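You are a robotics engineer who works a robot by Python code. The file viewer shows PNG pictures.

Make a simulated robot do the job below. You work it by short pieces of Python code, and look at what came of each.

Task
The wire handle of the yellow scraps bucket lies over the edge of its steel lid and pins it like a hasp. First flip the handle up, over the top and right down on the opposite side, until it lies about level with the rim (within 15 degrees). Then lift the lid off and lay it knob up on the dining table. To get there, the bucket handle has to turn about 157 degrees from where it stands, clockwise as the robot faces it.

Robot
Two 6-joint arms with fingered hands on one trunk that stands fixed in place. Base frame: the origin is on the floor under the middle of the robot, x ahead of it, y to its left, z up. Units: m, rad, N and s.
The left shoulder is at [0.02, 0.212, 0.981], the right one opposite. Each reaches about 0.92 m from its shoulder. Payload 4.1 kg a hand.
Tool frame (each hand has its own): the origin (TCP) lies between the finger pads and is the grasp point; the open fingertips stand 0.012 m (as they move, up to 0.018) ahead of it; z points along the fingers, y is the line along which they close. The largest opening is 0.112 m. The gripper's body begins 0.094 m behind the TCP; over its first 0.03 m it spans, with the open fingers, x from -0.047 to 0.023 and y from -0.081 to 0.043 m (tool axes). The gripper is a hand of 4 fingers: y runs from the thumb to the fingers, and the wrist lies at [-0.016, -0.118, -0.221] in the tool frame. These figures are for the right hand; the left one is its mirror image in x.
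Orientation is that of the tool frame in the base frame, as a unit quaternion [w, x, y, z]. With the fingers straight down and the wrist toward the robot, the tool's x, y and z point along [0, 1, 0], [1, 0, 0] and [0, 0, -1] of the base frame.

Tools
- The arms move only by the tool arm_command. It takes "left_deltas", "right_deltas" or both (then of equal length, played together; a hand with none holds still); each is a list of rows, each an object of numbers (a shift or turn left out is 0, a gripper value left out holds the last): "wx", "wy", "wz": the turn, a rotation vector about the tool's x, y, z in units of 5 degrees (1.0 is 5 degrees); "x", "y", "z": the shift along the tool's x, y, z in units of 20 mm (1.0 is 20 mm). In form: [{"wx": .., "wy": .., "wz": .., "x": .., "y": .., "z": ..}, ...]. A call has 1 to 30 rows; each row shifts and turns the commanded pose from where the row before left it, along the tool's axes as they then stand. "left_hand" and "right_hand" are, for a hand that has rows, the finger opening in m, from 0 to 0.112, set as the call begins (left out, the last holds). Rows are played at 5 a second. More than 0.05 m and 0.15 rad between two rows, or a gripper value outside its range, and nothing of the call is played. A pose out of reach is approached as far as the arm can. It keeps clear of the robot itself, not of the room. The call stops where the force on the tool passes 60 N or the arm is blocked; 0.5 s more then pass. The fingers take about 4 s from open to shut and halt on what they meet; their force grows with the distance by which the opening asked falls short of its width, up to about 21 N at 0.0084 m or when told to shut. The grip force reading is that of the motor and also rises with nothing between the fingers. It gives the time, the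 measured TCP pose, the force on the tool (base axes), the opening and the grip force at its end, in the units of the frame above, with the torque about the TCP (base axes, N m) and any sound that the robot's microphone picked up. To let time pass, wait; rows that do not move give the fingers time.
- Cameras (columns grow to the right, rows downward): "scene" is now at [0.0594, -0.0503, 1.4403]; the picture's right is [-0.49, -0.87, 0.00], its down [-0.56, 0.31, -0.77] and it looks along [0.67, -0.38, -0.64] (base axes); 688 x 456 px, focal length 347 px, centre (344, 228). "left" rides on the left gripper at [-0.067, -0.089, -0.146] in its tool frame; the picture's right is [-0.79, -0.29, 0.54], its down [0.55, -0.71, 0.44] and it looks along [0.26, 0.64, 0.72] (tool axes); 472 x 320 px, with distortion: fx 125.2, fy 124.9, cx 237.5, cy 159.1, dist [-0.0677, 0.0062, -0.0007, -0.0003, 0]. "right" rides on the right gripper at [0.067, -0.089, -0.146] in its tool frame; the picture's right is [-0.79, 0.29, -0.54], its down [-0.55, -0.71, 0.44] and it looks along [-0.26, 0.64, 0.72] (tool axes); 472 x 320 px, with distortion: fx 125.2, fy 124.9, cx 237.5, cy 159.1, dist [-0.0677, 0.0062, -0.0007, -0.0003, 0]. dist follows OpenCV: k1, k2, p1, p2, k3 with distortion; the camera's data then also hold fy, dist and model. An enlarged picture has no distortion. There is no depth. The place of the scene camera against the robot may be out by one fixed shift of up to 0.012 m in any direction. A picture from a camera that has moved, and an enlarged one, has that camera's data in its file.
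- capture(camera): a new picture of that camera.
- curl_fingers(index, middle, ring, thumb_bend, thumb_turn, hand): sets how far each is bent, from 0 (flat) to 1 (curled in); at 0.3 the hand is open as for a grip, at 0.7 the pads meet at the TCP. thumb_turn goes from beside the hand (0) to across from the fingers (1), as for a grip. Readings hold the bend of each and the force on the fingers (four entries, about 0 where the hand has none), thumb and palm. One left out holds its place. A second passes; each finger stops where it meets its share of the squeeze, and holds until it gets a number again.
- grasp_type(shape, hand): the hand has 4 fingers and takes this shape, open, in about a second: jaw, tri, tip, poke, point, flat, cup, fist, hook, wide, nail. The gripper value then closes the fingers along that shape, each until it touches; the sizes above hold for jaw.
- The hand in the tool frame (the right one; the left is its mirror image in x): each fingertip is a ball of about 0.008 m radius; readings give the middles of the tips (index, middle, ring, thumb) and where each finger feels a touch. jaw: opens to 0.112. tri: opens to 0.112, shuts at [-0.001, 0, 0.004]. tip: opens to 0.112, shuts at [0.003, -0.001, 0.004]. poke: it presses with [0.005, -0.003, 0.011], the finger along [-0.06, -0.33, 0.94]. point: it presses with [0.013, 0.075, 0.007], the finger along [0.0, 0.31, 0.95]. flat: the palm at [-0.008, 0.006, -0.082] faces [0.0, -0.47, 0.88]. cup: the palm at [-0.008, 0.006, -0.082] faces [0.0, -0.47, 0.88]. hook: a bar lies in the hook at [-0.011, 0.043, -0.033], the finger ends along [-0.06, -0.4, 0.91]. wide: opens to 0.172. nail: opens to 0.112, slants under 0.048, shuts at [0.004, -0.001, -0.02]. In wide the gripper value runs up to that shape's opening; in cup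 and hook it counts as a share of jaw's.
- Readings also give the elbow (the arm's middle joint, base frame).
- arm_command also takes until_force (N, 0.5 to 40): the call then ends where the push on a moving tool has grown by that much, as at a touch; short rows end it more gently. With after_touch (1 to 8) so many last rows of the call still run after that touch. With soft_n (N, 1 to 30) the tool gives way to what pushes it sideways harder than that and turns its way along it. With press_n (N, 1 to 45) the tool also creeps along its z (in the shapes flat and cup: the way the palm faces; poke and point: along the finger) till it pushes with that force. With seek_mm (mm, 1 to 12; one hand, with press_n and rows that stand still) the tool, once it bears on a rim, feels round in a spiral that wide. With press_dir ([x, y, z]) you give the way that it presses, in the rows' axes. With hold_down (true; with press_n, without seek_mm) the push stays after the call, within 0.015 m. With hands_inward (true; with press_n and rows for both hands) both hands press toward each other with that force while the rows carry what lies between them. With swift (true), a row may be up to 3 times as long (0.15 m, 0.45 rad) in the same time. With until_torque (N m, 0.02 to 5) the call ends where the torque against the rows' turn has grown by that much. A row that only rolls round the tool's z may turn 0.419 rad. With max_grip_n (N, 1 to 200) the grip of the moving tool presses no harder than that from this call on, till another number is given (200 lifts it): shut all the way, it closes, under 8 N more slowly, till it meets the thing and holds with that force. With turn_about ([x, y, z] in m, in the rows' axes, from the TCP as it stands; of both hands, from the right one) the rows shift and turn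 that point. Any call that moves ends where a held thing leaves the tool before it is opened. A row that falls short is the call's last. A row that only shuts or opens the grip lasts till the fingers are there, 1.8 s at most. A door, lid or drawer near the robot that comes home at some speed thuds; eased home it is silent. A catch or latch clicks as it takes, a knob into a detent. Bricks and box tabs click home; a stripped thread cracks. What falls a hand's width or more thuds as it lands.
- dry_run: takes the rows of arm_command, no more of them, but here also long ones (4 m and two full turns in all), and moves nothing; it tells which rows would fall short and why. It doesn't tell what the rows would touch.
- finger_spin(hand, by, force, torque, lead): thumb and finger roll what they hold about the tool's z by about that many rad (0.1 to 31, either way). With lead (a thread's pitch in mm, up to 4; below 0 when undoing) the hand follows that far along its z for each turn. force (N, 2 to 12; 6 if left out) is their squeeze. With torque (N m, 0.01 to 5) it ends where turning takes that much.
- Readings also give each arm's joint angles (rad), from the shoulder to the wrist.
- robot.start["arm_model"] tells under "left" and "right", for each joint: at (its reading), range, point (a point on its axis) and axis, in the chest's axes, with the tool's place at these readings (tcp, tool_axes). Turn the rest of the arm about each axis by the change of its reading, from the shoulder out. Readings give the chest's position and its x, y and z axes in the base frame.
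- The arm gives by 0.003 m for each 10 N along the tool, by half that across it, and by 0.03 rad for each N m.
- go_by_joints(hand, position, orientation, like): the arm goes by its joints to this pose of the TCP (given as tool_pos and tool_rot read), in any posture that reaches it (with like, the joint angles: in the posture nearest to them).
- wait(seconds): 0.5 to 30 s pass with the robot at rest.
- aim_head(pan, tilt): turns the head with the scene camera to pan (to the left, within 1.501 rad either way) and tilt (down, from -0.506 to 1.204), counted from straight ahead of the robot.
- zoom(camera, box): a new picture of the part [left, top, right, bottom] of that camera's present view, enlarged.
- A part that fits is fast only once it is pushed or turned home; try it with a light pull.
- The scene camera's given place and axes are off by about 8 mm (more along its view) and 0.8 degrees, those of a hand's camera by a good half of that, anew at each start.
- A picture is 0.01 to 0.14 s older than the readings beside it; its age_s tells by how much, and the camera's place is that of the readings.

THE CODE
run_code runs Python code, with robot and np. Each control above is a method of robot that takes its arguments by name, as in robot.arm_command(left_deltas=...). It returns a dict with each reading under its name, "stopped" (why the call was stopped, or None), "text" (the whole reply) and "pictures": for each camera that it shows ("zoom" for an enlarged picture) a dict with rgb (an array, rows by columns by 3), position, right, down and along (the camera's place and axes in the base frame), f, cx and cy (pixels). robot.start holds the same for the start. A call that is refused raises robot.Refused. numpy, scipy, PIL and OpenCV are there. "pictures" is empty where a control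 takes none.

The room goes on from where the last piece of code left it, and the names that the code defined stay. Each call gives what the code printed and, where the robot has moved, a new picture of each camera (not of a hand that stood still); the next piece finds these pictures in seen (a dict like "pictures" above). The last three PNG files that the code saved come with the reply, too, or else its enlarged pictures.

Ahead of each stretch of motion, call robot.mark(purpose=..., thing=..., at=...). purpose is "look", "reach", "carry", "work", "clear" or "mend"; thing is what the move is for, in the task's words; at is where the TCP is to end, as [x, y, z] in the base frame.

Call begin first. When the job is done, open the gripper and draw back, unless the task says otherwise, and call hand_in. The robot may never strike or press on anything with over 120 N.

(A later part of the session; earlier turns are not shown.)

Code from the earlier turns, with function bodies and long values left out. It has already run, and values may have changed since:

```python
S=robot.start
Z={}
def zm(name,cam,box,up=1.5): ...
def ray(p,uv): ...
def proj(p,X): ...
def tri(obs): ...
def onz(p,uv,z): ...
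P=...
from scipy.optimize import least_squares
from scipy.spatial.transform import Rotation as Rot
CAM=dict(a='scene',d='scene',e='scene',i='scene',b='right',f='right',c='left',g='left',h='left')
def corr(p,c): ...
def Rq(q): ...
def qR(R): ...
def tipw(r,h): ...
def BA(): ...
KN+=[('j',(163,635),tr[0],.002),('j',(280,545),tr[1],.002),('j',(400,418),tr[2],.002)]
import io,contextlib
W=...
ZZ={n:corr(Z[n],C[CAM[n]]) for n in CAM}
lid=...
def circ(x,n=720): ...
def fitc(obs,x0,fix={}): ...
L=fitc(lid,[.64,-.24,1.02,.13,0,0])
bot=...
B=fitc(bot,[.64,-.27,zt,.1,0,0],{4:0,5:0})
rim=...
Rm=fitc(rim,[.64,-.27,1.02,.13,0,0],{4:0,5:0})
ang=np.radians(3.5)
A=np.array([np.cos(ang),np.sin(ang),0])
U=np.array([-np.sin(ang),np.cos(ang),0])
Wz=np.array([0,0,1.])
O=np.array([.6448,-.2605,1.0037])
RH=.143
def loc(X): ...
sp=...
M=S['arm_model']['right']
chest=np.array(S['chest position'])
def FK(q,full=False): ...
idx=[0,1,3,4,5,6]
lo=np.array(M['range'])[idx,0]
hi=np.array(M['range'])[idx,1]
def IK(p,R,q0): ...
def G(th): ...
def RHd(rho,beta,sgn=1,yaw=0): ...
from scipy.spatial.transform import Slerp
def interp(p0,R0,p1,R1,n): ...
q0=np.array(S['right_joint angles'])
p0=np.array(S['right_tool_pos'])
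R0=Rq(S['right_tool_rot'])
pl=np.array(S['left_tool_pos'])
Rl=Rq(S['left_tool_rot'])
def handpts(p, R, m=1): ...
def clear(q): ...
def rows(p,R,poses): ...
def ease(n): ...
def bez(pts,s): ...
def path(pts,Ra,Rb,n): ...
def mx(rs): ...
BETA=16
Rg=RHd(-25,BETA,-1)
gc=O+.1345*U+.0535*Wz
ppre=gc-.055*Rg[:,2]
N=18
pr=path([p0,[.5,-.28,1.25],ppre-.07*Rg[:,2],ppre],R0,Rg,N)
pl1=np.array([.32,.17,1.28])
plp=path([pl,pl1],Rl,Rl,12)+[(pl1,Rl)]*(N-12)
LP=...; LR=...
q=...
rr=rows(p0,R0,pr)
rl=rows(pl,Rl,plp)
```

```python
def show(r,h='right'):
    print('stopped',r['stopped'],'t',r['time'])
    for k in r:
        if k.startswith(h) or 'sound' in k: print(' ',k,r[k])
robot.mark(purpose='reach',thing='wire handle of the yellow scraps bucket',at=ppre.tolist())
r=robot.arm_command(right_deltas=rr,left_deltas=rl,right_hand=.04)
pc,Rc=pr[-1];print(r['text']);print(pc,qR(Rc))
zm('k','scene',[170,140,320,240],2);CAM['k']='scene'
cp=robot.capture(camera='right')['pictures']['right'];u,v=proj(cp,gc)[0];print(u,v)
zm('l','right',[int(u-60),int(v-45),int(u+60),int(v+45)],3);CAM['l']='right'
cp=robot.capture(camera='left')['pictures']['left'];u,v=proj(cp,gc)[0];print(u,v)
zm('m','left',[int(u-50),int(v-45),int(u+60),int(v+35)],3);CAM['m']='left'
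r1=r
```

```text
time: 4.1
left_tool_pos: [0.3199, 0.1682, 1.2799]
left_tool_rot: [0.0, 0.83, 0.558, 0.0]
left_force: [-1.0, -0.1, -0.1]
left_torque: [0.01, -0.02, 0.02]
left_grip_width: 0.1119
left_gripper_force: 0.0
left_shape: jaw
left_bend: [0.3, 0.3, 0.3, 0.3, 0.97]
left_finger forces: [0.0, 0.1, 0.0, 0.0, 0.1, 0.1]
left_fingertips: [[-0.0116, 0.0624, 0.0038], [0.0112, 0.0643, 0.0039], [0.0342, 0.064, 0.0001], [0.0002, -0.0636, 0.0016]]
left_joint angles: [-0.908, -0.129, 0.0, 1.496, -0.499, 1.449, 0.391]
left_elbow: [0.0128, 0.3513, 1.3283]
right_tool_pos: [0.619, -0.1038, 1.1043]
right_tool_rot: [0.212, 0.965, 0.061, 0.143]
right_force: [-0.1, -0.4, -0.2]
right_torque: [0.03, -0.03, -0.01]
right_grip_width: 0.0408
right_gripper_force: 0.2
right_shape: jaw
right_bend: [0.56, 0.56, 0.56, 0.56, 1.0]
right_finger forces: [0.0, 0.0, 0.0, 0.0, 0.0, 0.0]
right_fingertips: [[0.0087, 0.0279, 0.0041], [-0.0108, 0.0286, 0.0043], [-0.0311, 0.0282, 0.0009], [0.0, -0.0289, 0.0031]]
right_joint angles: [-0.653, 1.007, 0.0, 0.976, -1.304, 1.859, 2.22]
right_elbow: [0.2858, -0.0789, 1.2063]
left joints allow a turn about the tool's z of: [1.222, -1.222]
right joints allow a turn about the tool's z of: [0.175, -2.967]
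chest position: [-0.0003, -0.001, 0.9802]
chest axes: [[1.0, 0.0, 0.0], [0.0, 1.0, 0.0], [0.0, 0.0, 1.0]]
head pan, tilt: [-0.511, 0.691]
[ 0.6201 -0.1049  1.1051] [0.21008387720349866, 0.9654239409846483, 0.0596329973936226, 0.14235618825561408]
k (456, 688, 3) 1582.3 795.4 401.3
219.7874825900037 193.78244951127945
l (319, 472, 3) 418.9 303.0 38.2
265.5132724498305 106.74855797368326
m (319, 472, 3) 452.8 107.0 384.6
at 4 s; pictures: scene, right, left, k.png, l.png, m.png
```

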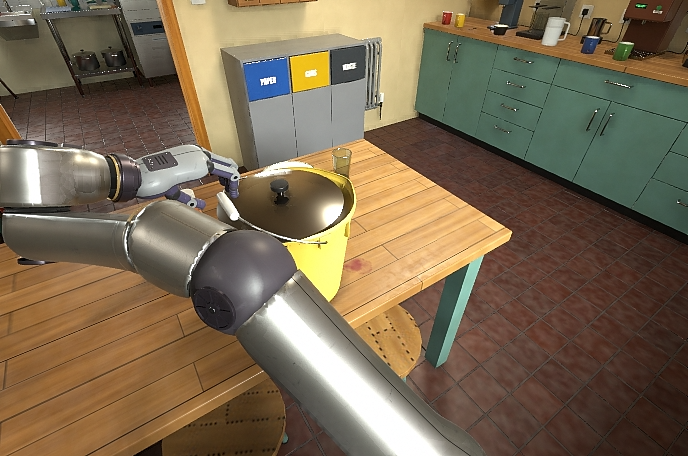

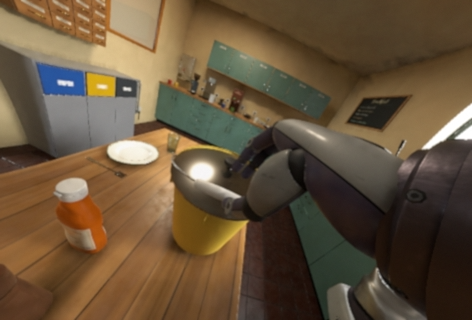

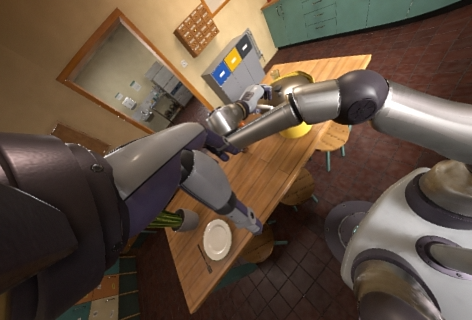

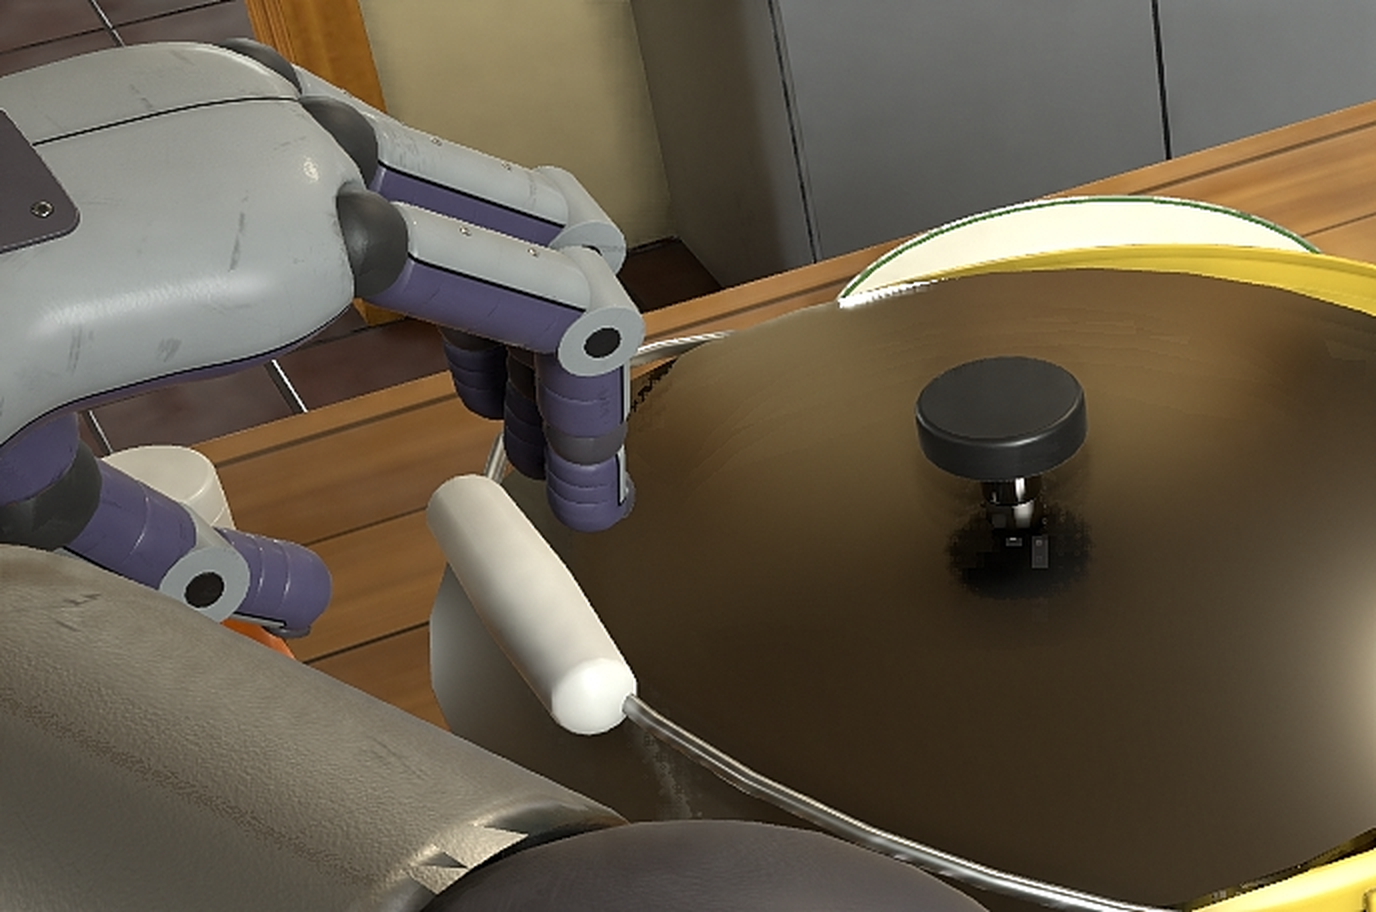

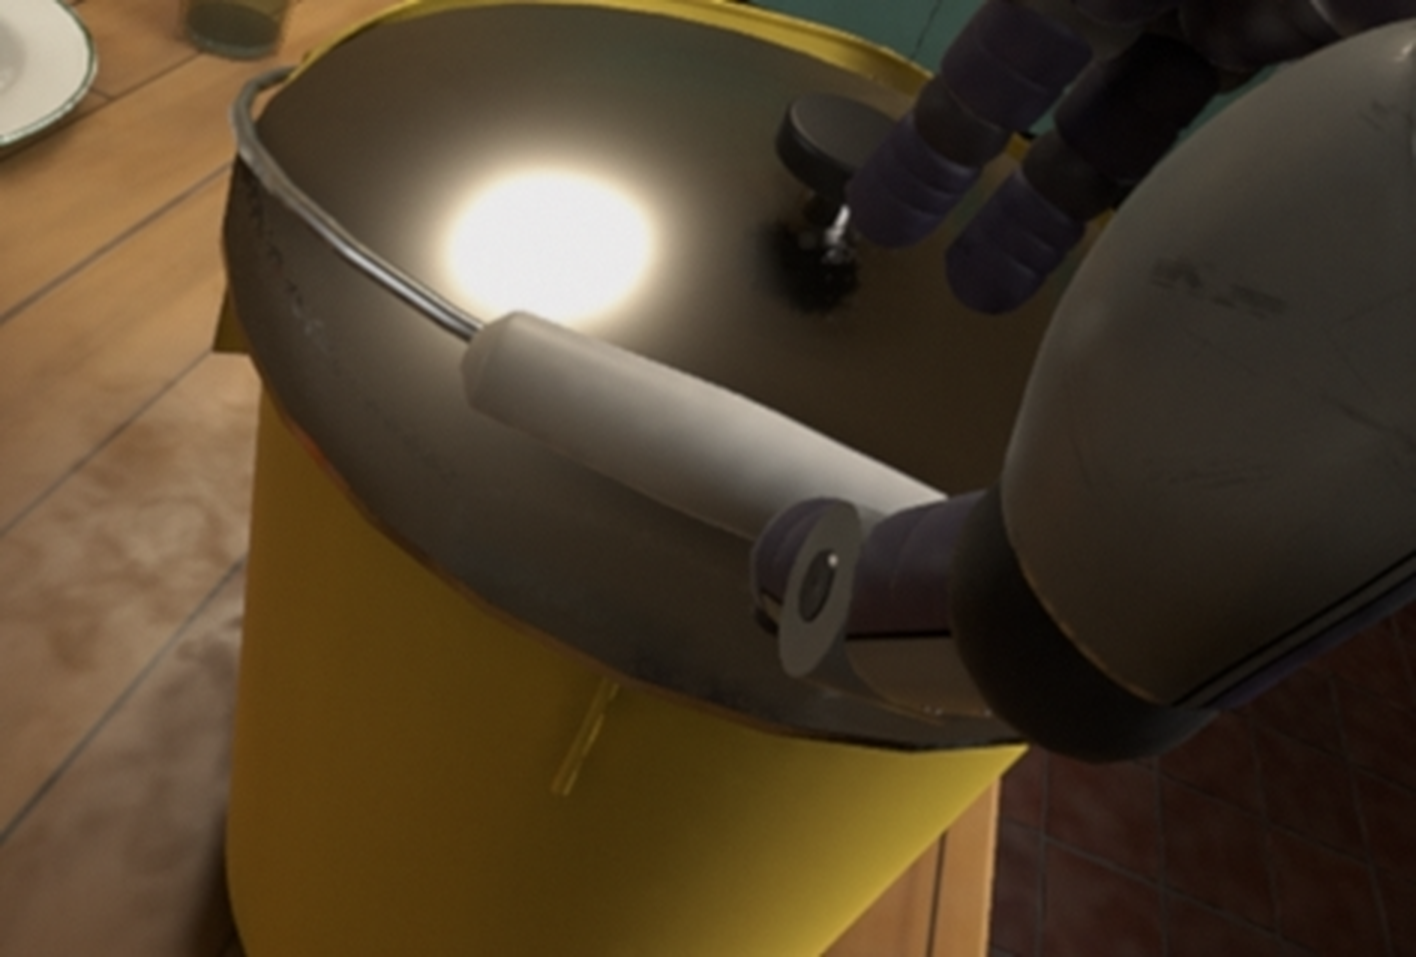

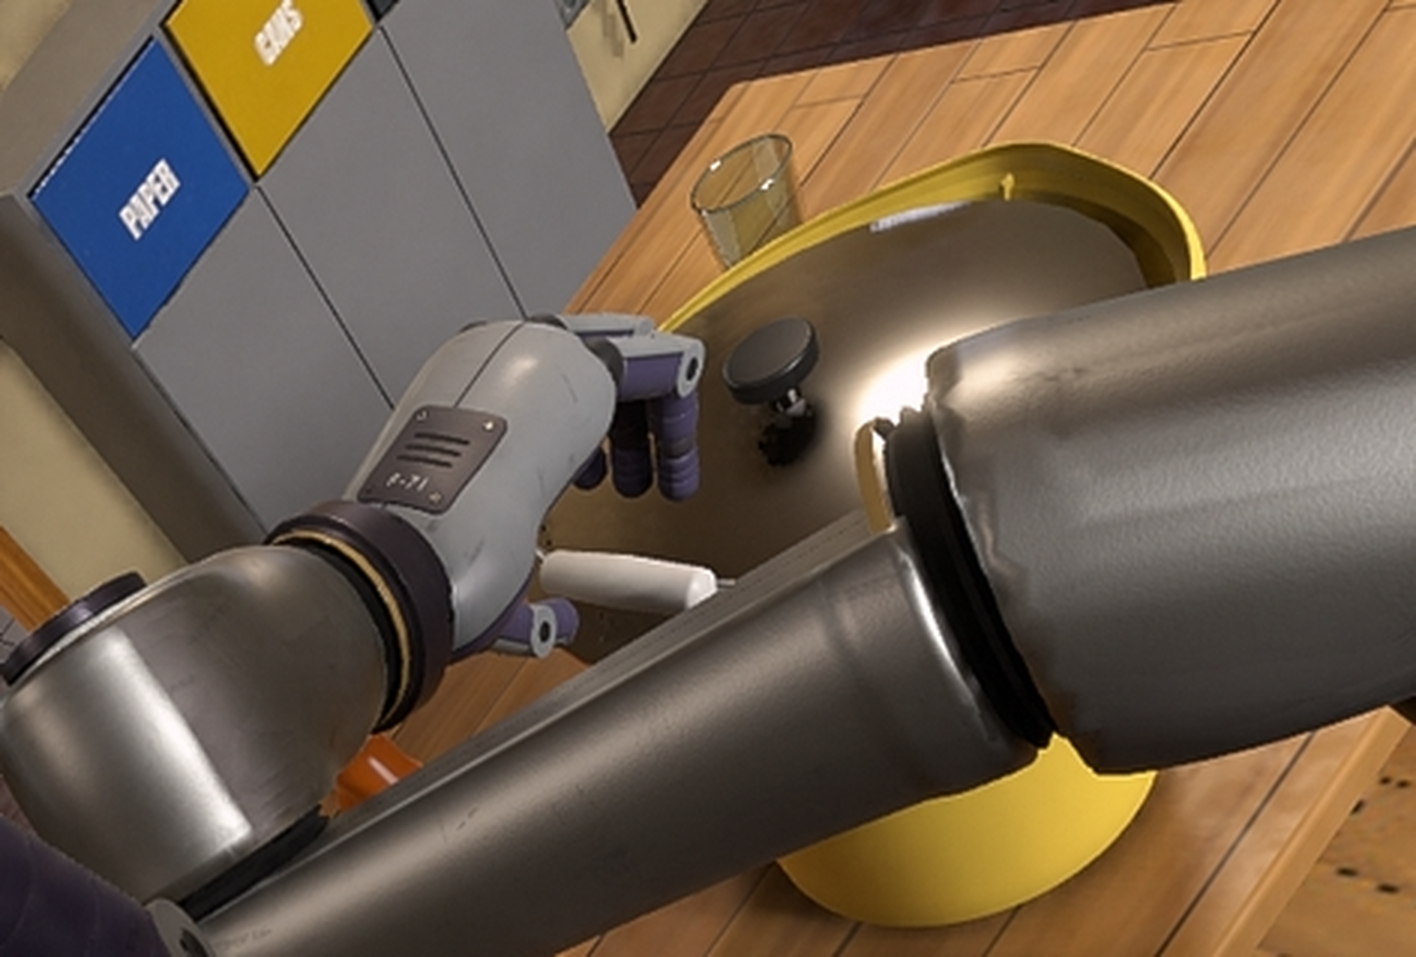

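```python
P['wirefar'].update(k=(494,478),l=(477,332),m=(543,555))
P['knob'].update(k=(1000,397),m=(768,355))
P['wirein'].update(k=(628,705),m=(718,584))
P['spoutrib'].update(m=(1007,178));P['T11'].update(m=(733,84));P['y3'].update(m=(381,24));P['y4'].update(m=(257,180))
P['stem']=dict(k=(1014,513),l=(831,245),m=(793,407),a=(641,363),c=(583,408))
t1=tipw(r1,'right')
KN+=[('k',(587,492),t1[2],.001),('k',(295,590),t1[3],.002),('l',(897,200),t1[0],.001),('l',(995,265),t1[1],.001),('m',(679,482),t1[2],.0015),('m',(632,478),t1[1],.0015)]
wf=P.pop('wirefar')
with contextlib.redirect_stdout(io.StringIO()): C,W,zt=BA()
for k in ['knob','stem','piv','gripnear','wirein','spoutrib']: print(k,W[k],loc(W[k]))
print(zt,C)
ZZ={n:corr(Z[n],C[CAM[n]]) for n in CAM}
lid['l']=[(224,240),(240,330),(290,425),(380,525),(500,615),(640,688),(800,735),(950,750),(290,80),(400,15),(600,10),(750,35),(880,85)]
L=fitc(lid,L);B=fitc(bot,B,{4:0,5:0});Rm=fitc(rim,Rm,{4:0,5:0})
# grip axis from silhouette edges
ed=dict(l=[(600,345),(700,380),(800,425),(900,473),(560,447),(650,492),(740,535)],k=[(540,545),(580,600),(470,590),(510,650)],m=[(600,553),(660,559),(600,598),(660,610)],b=[(290,190),(262,240),(375,240),(350,295)],c=[(370,575),(410,592),(350,625),(390,643)])
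def f(x):
    c=O+x[0]*U+x[1]*Wz;a=A+x[3]*U;a/=np.linalg.norm(a);r=[]
    for v in ed:
        for uv in ed[v]:
            o,d=ray(ZZ[v],uv);n=np.cross(d,a);n/=np.linalg.norm(n);r.append(abs((o-c)@n)-x[2])
    return np.array(r)*1000
s=least_squares(f,[.1345,.0535,.01,0]);print(s.x,s.fun.round(1))
```

```text
knob [ 0.6468 -0.2375  1.0666] [0.0034 0.0229 0.0629]
stem [ 0.6384 -0.2344  1.0414] [-0.0048  0.0265  0.0377]
piv [ 0.5025 -0.2702  1.0028] [-0.1427 -0.001  -0.0009]
gripnear [ 0.5994 -0.129   1.055 ] [-0.0372  0.1341  0.0513]
wirein [ 0.5976 -0.1349  1.0518] [-0.0394  0.1283  0.0481]
spoutrib [ 0.6565 -0.3986  1.0121] [ 0.0032 -0.1386  0.0084]
0.7526019187227168 {'scene': array([-0.0001, -0.0053, -0.0137, -0.0001,  0.0127,  0.0022]), 'right': array([-0.0012,  0.0021,  0.004 ,  0.0016,  0.0075, -0.0054]), 'left': array([-0.0021,  0.0032, -0.0073,  0.0019, -0.0002,  0.0024])}
[ 0.6439 -0.2377  1.0248  0.1329 -0.0039  0.0007] rms 0.9042167147682622
[ 0.6442 -0.2605  0.7606  0.1039  0.     -0.    ] rms 1.0459488937057981
[ 0.6442 -0.26    1.025   0.1346 -0.     -0.    ] rms 1.3629856763867039
[ 0.134   0.0532  0.0094 -0.002 ] [ 0.   1.4  1.3  0.8 -1.1 -0.3  0.2 -1.8 -1.5  0.3  0.2 -1.3 -0.7 -0.2
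  0.8 -0.9 -0.5  0.8  0.9  0.2  0.3  0.8  0.4]
at 4 s; pictures: none, as the robot has not moved
```

```python
O=np.array([.6445,-.2607,1.0032])
gc=O+.1342*U+.0536*Wz+.004*A
def go(poses,**kw):
    global pc,Rc
    rs=rows(pc,Rc,poses);r=robot.arm_command(right_deltas=rs,**kw)
    if r['stopped']: pc,Rc=np.array(r['right_tool_pos']),Rq(r['right_tool_rot'])
    else: pc,Rc=poses[-1]
    print('\n'.join(l for l in r['text'].split('\n') if not l.startswith(('left','chest','head'))));print('stopped',r['stopped'],'cmd',pc,'\n')
    return r
robot.mark(purpose='reach',thing='wire handle of the yellow scraps bucket',at=gc.tolist())
r=go(path([pc,gc],Rc,Rg,7))
if not r['stopped'] and max(r['right_finger forces'])<1:
    r=go([(pc,Rc)],right_hand=.008,max_grip_n=5)
zm('k2','scene',[170,140,370,273],2)
cp=robot.capture(camera='right')['pictures']['right'];u,v=proj(cp,gc)[0]
_=zm('l2','right',[int(u-60),int(v-45),int(u+60),int(v+45)],3)
```

```text
time: 5.8
right_tool_pos: [0.6394, -0.1248, 1.0571]
right_tool_rot: [0.212, 0.965, 0.061, 0.143]
right_force: [0.3, -0.5, 0.5]
right_torque: [-0.01, 0.01, 0.0]
right_grip_width: 0.0408
right_gripper_force: 0.1
right_shape: jaw
right_bend: [0.56, 0.56, 0.56, 0.56, 1.0]
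right_finger forces: [0.0, 0.0, 0.0, 0.1, 0.0, 0.0]
right_fingertips: [[0.0087, 0.0279, 0.0041], [-0.0108, 0.0286, 0.0043], [-0.0311, 0.0282, 0.0009], [0.0, -0.0289, 0.0031]]
right_joint angles: [-0.586, 1.012, 0.0, 1.091, -1.309, 1.77, 2.325]
right_elbow: [0.301, -0.0952, 1.2025]
right joints allow a turn about the tool's z of: [0.175, -1.92]
stopped None cmd [ 0.6403 -0.1265  1.0568] 

time: 7.1
right_tool_pos: [0.6395, -0.1252, 1.0569]
right_tool_rot: [0.212, 0.965, 0.061, 0.143]
right_force: [0.4, -1.2, -0.8]
right_mean force: [0.06, -0.31, 0.1]
right_torque: [0.02, 0.0, 0.04]
right_grip_width: 0.0177
right_gripper_force: 5.1
right_shape: jaw
right_bend: [0.64, 0.65, 0.67, 0.63, 1.0]
right_finger forces: [1.9, 0.7, 1.2, 0.0, 3.3, 0.0]
right_fingertips: [[0.0075, 0.0169, 0.0038], [-0.011, 0.0141, 0.0038], [-0.0297, 0.0123, -0.0002], [0.0001, -0.017, 0.0025]]
right_touch: [[0.008, 0.0094, 0.0032], [-0.0107, 0.0095, 0.0016], [-0.0284, 0.0085, -0.004], [0.0014, -0.0103, 0.0008]]
right_joint angles: [-0.586, 1.012, 0.0, 1.093, -1.309, 1.768, 2.325]
right_elbow: [0.2964, -0.095, 1.1995]
right joints allow a turn about the tool's z of: [0.175, -1.92]
stopped None cmd [ 0.6403 -0.1265  1.0568] 

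k2 (456, 688, 3) 1189.7 597.7 301.7
l2 (319, 472, 3) 427.0 237.6 66.4
at 7 s; pictures: scene, right, k2.png, l2.png
```

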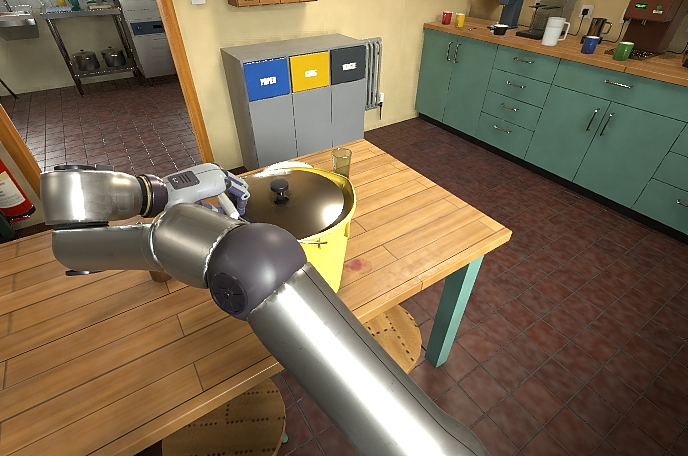

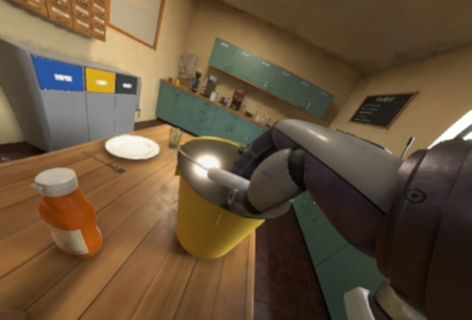

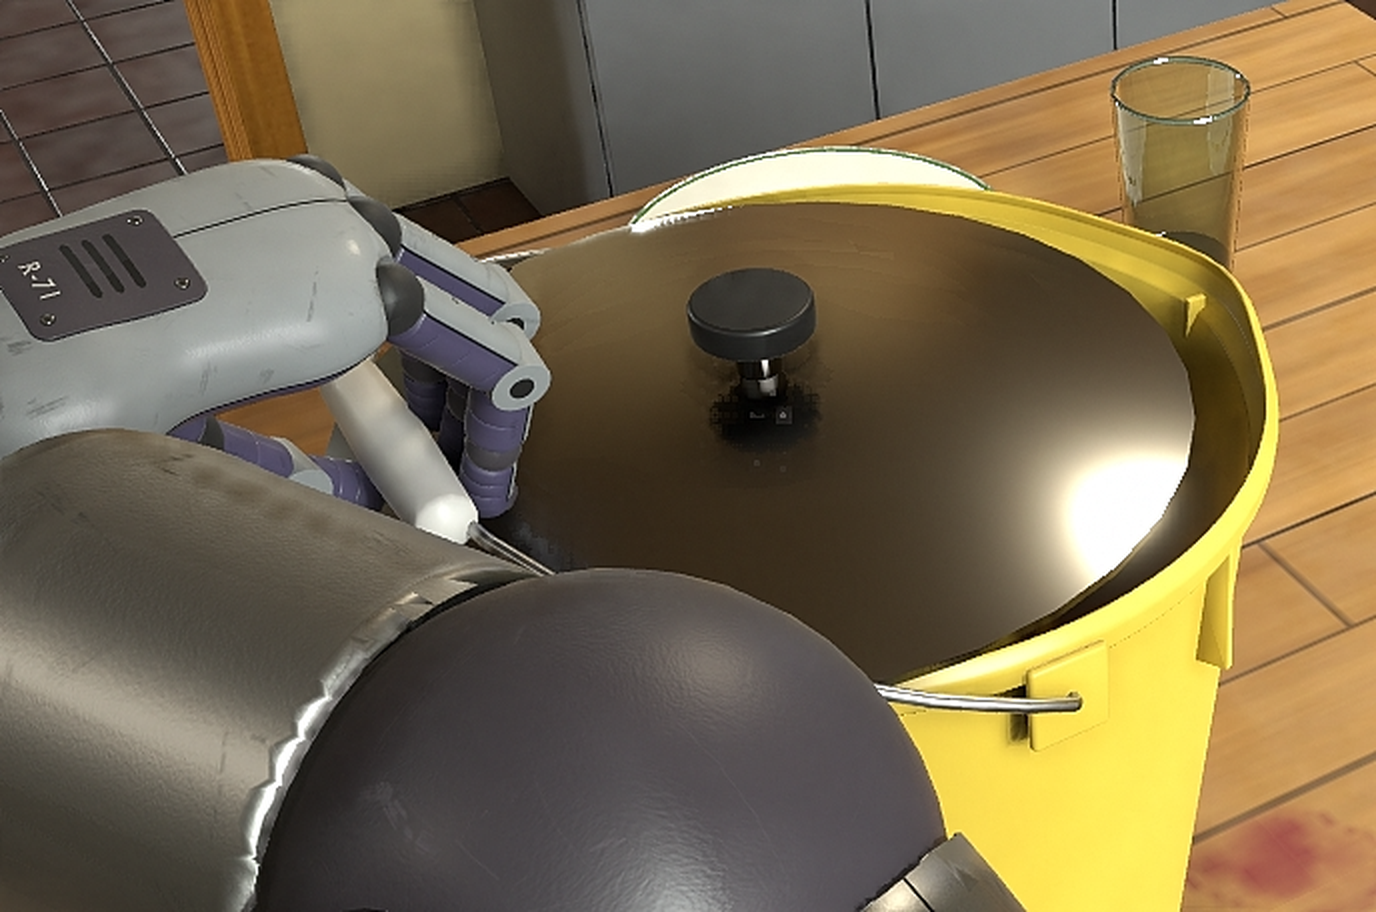

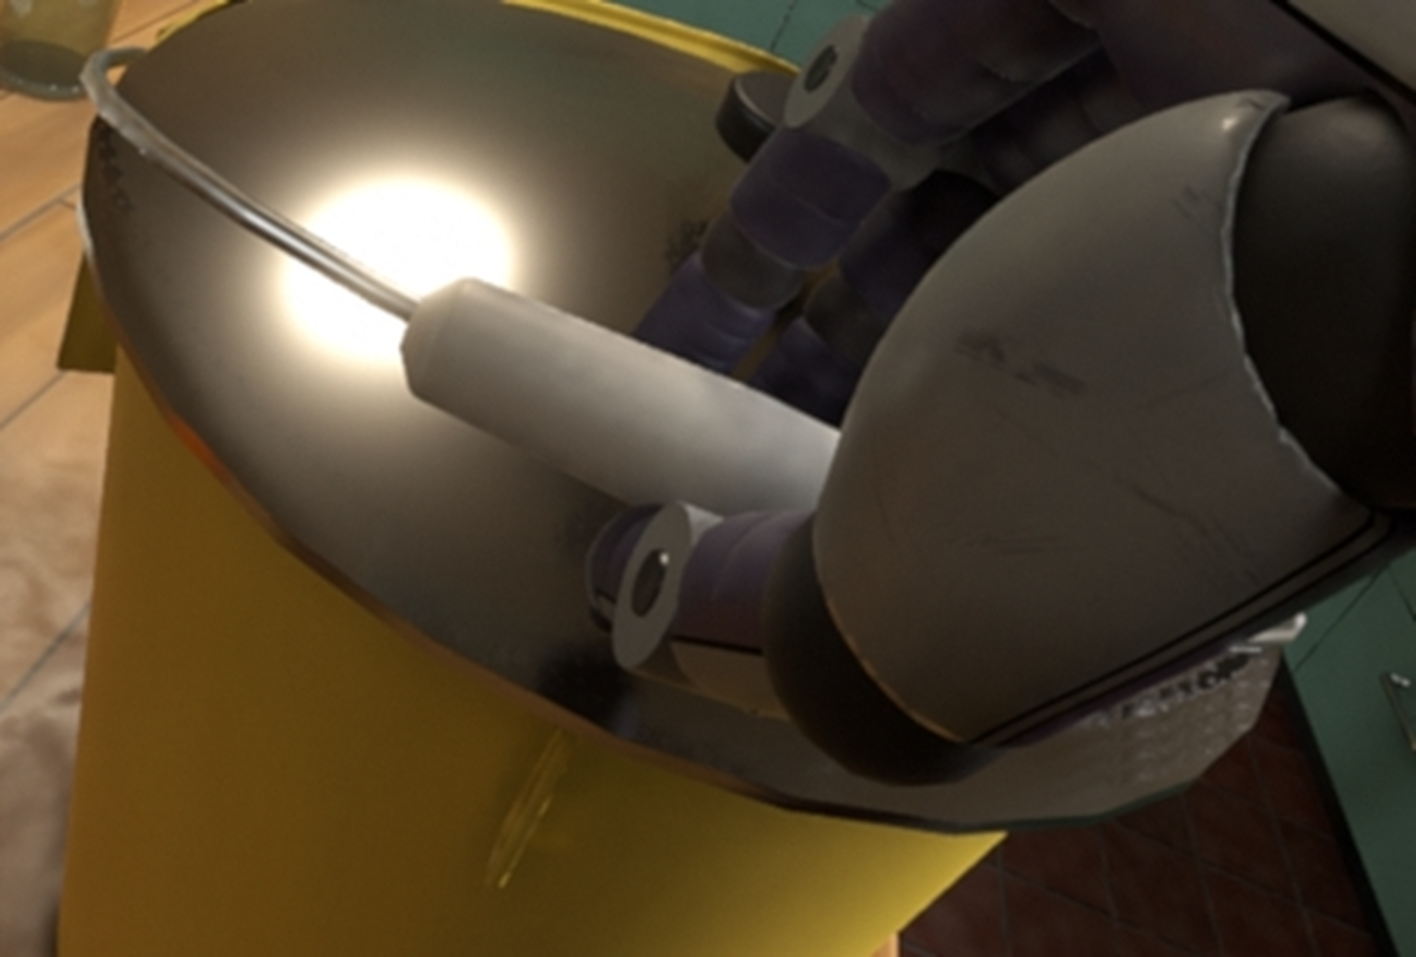

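```python
th0=np.degrees(np.arctan2(.0536,.1342));RH=np.hypot(.0536,.1342)
def rho(th): return np.interp(th,[th0,45,140,170],[-25,-24,8,8])
def HP(th): return G(th)+.004*A,RHd(rho(th),BETA,-1)
def arc(a,b,n): return [HP(a+(b-a)*s) for s in ease(n)]
robot.mark(purpose='work',thing='wire handle of the yellow scraps bucket',at=HP(167)[0].tolist())
r=go(arc(th0,50,8));thc=50
if not r['stopped'] and np.linalg.norm(r['right_force'])<3 and .014<r['right_grip_width']<.021 and r['right_finger forces'][4]>1:
    r=go(arc(50,152,20));thc=152
zm('k3','scene',[200,110,420,256],2)
cp=robot.capture(camera='right')['pictures']['right'];u,v=proj(cp,pc)[0]
_=zm('l3','right',[int(u-80),int(v-55),int(u+60),int(v+55)],3)
_=zm('m3','left',[230,55,340,145],3)
```

```text
time: 9.2
right_tool_pos: [0.6421, -0.1677, 1.1143]
right_tool_rot: [0.187, 0.97, 0.059, 0.143]
right_force: [-0.3, -1.3, -2.1]
right_torque: [0.04, -0.01, -0.02]
right_grip_width: 0.0175
right_gripper_force: 5.2
right_shape: jaw
right_bend: [0.65, 0.66, 0.68, 0.64, 1.0]
right_finger forces: [2.3, 0.4, 0.4, 0.0, 1.9, 0.0]
right_fingertips: [[0.0078, 0.0148, 0.0041], [-0.0108, 0.0135, 0.0044], [-0.028, 0.0106, 0.0002], [-0.0002, -0.0153, 0.0024]]
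right_touch: [[0.0082, 0.0107, 0.0009], [-0.008, 0.0094, -0.0019], [-0.0279, 0.008, -0.0086], [0.0012, -0.0086, -0.002]]
right_joint angles: [-0.552, 0.929, 0.0, 1.0, -1.314, 1.759, 2.161]
right_elbow: [0.2924, -0.1214, 1.2177]
right joints allow a turn about the tool's z of: [0.175, -1.92]
stopped None cmd [ 0.6428 -0.1677  1.1139] 

time: 13.7
right_tool_pos: [0.6554, -0.3872, 1.0732]
right_tool_rot: [-0.073, 0.988, 0.021, 0.137]
right_force: [-1.1, -1.0, -0.2]
right_torque: [-0.01, 0.01, -0.03]
right_grip_width: 0.0134
right_gripper_force: 5.1
right_shape: jaw
right_bend: [0.65, 0.68, 0.69, 0.65, 1.0]
right_finger forces: [2.0, 0.3, 0.0, 0.0, 2.3, 0.0]
right_fingertips: [[0.0068, 0.0142, 0.0048], [-0.011, 0.0123, 0.0043], [-0.028, 0.0106, 0.0002], [-0.0005, -0.0138, 0.0025]]
right_touch: [[0.0086, 0.0099, -0.0011], -, -, [0.0009, -0.009, -0.0018]]
right_joint angles: [-0.11, 0.696, 0.0, 0.949, -0.89, 1.354, 1.817]
right_elbow: [0.2867, -0.2719, 1.2367]
right joints allow a turn about the tool's z of: [0.175, -1.047]
stopped None cmd [ 0.6563 -0.3878  1.071 ] 

k3 (456, 688, 3) 1083.8 450.2 368.5
l3 (319, 472, 3) 343.0 267.4 82.4
m3 (319, 472, 3) 395.2 69.5 363.5
at 14 s; pictures: scene, right, k3.png, l3.png, m3.png
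```

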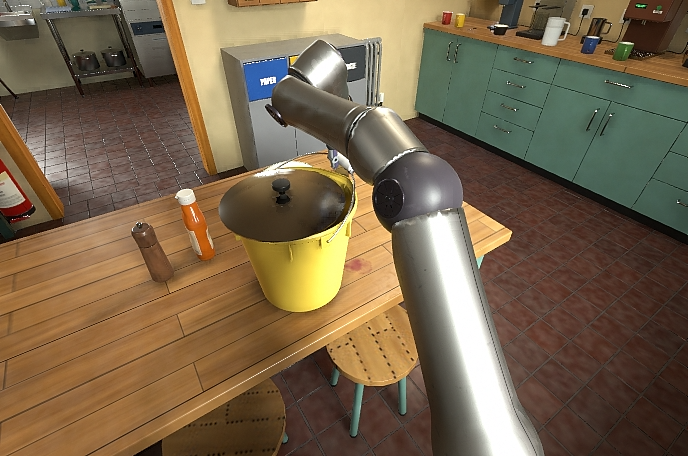

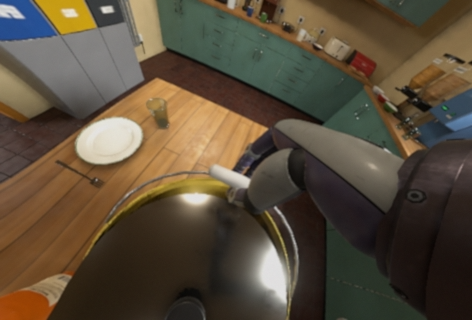

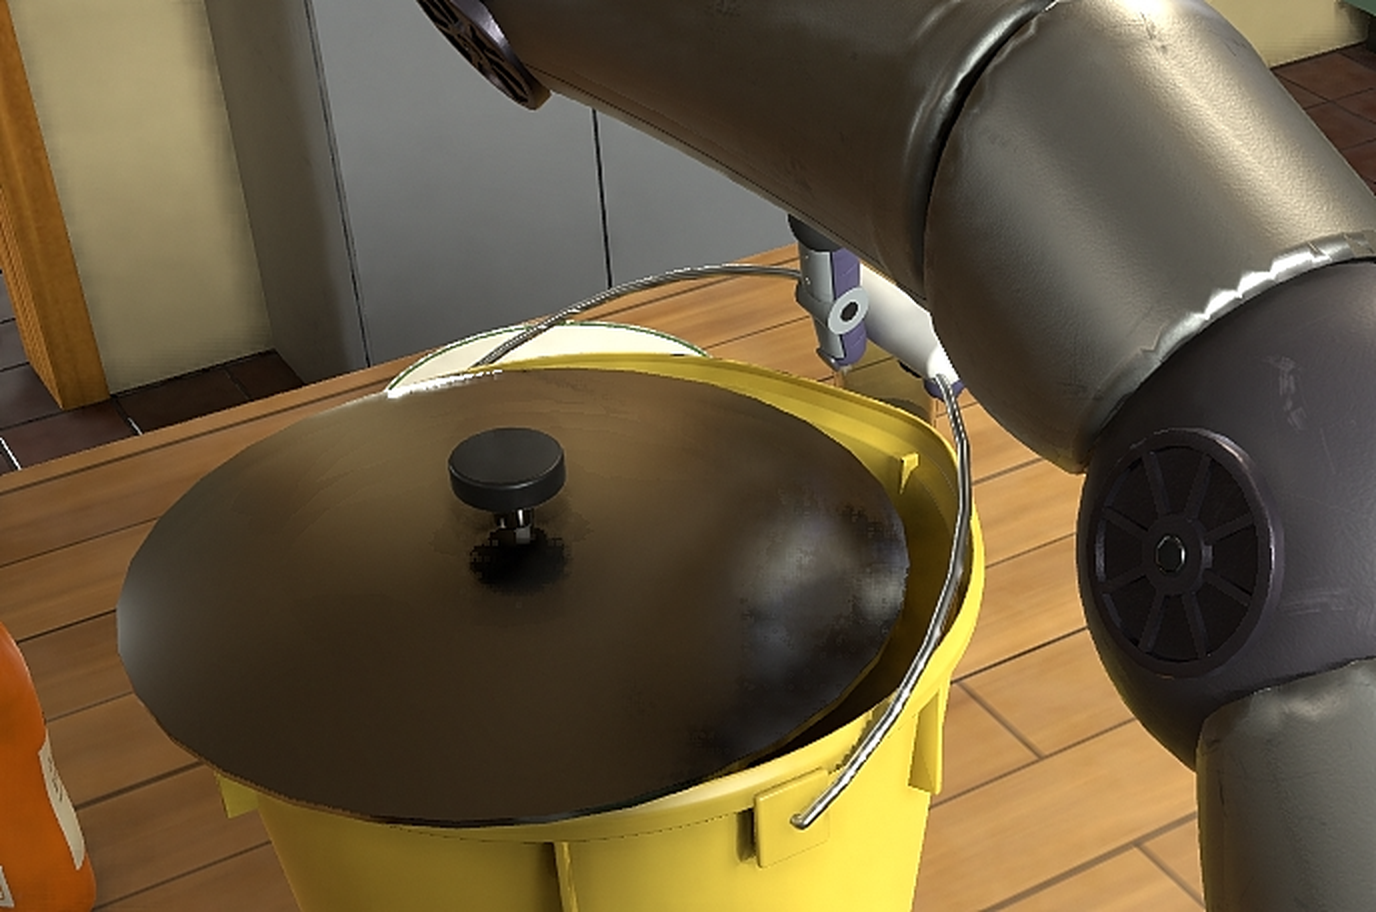

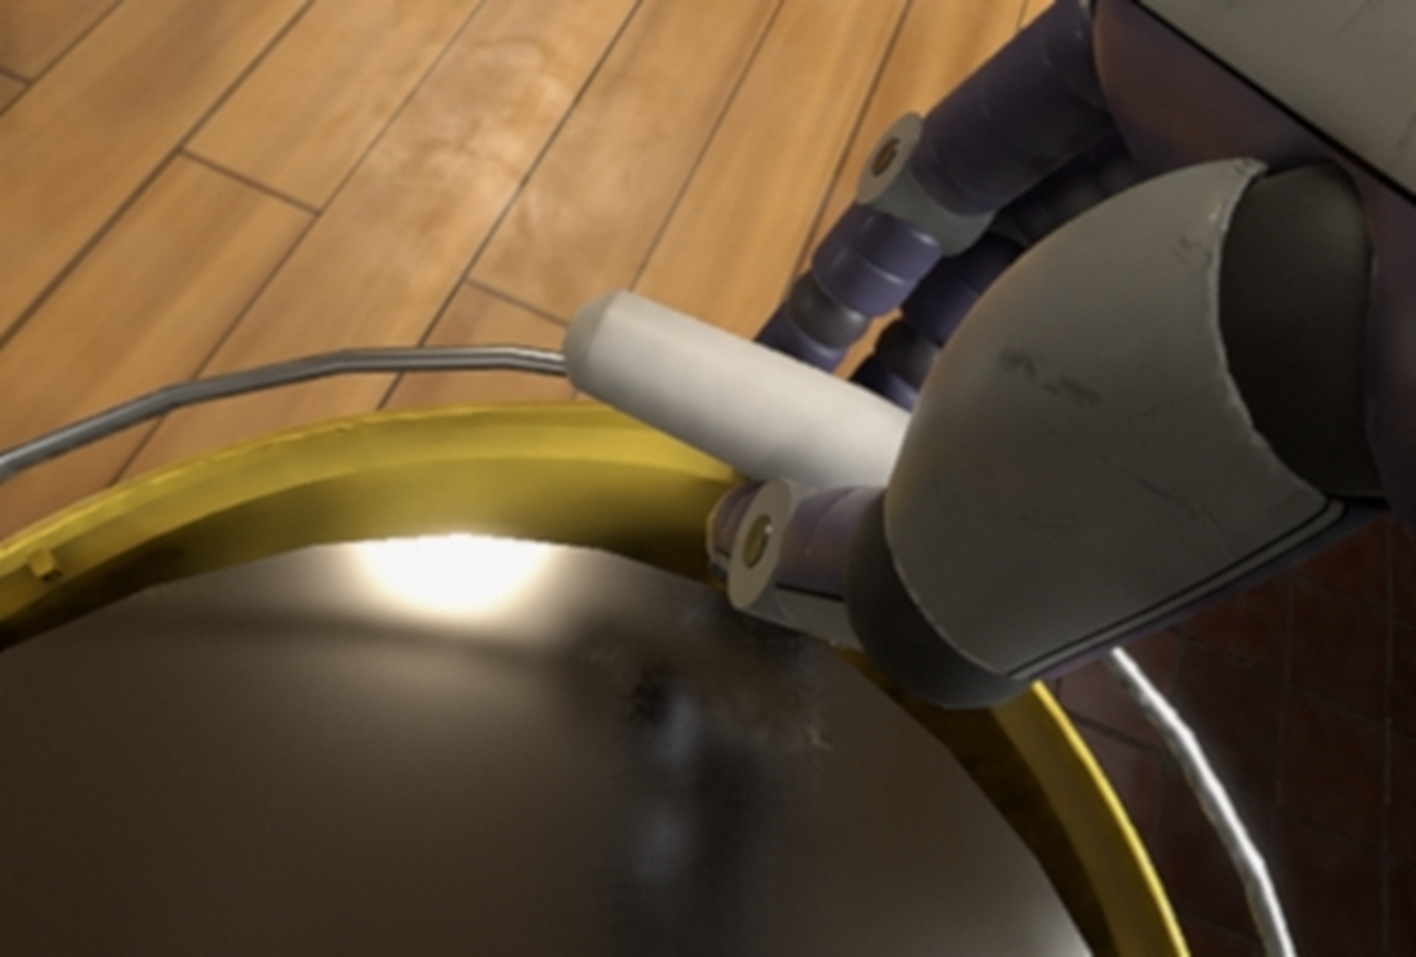

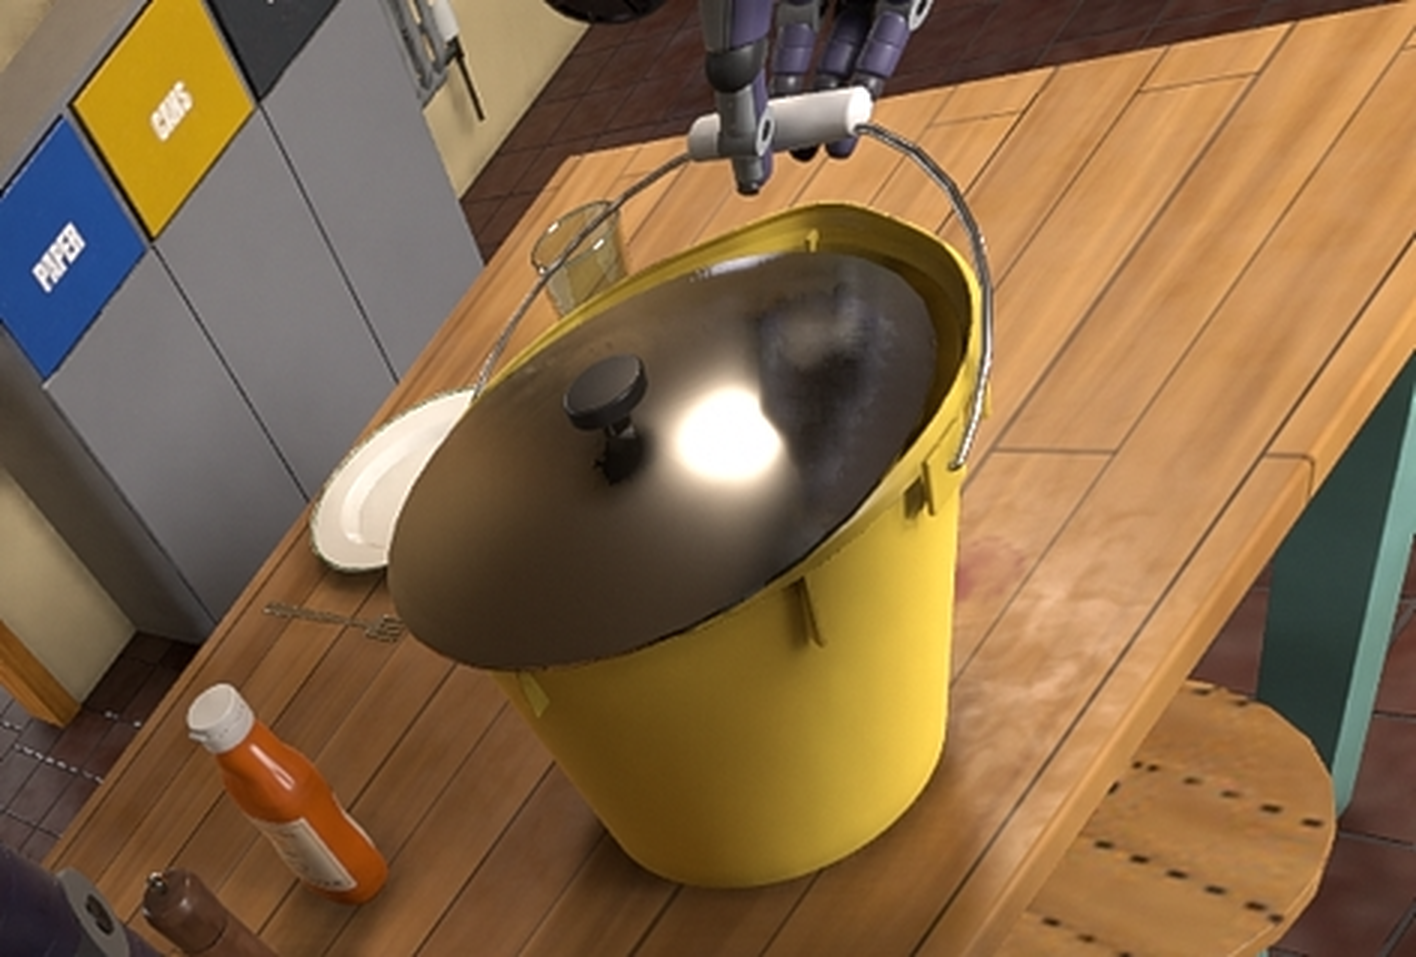

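```python
for n in ('k2','k3'): CAM[n]='scene'
CAM['m3']='left';CAM['l3']='right';CAM['l2']='right'
ZZ={n:corr(Z[n],C[CAM[n]]) for n in CAM}
print({k:proj(ZZ['k3'],W[k])[0].round(0) for k in ('knob','piv','spoutrib','earBL','earTR')})
r=go([HP(t) for t in np.linspace(152,165,8)[1:]],until_force=3.5)
zm('k4','scene',[260,130,400,250],2)
cp=robot.capture(camera='right')['pictures']['right'];u,v=proj(cp,pc)[0]
_=zm('l4','right',[int(u-80),int(v-55),int(u+60),int(v+55)],3)
_=zm('m4','left',[265,55,335,115],3)
```

```text
{'knob': array([495., 461.]), 'piv': array([792., 827.]), 'spoutrib': array([902., 459.]), 'earBL': array([754., 871.]), 'earTR': array([820., 771.])}
time: 15.5
right_tool_pos: [0.6561, -0.3994, 1.042]
right_tool_rot: [-0.071, 0.988, 0.021, 0.137]
right_force: [0.1, -0.1, -0.3]
right_torque: [0.0, 0.0, -0.02]
right_grip_width: 0.0106
right_gripper_force: 4.4
right_shape: jaw
right_bend: [0.67, 0.69, 0.69, 0.65, 1.0]
right_finger forces: [1.8, 0.0, 0.0, 0.0, 1.9, 0.0]
right_fingertips: [[0.0064, 0.0117, 0.0032], [-0.0114, 0.0096, 0.0039], [-0.028, 0.0106, 0.0002], [-0.0002, -0.0122, 0.0023]]
right_touch: [[0.0086, 0.0095, -0.0044], -, -, [0.0012, -0.0096, -0.0064]]
right_joint angles: [-0.068, 0.675, 0.0, 1.077, -0.913, 1.257, 1.876]
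right_elbow: [0.2793, -0.2868, 1.2371]
right joints allow a turn about the tool's z of: [0.175, -1.047]
stopped None cmd [ 0.657  -0.3998  1.0406] 

k4 (456, 688, 3) 1318.6 397.2 372.4
l4 (319, 472, 3) 343.0 267.4 82.4
m4 (319, 472, 3) 571.2 -72.3 522.7
at 15 s; pictures: scene, right, k4.png, l4.png, m4.png
```

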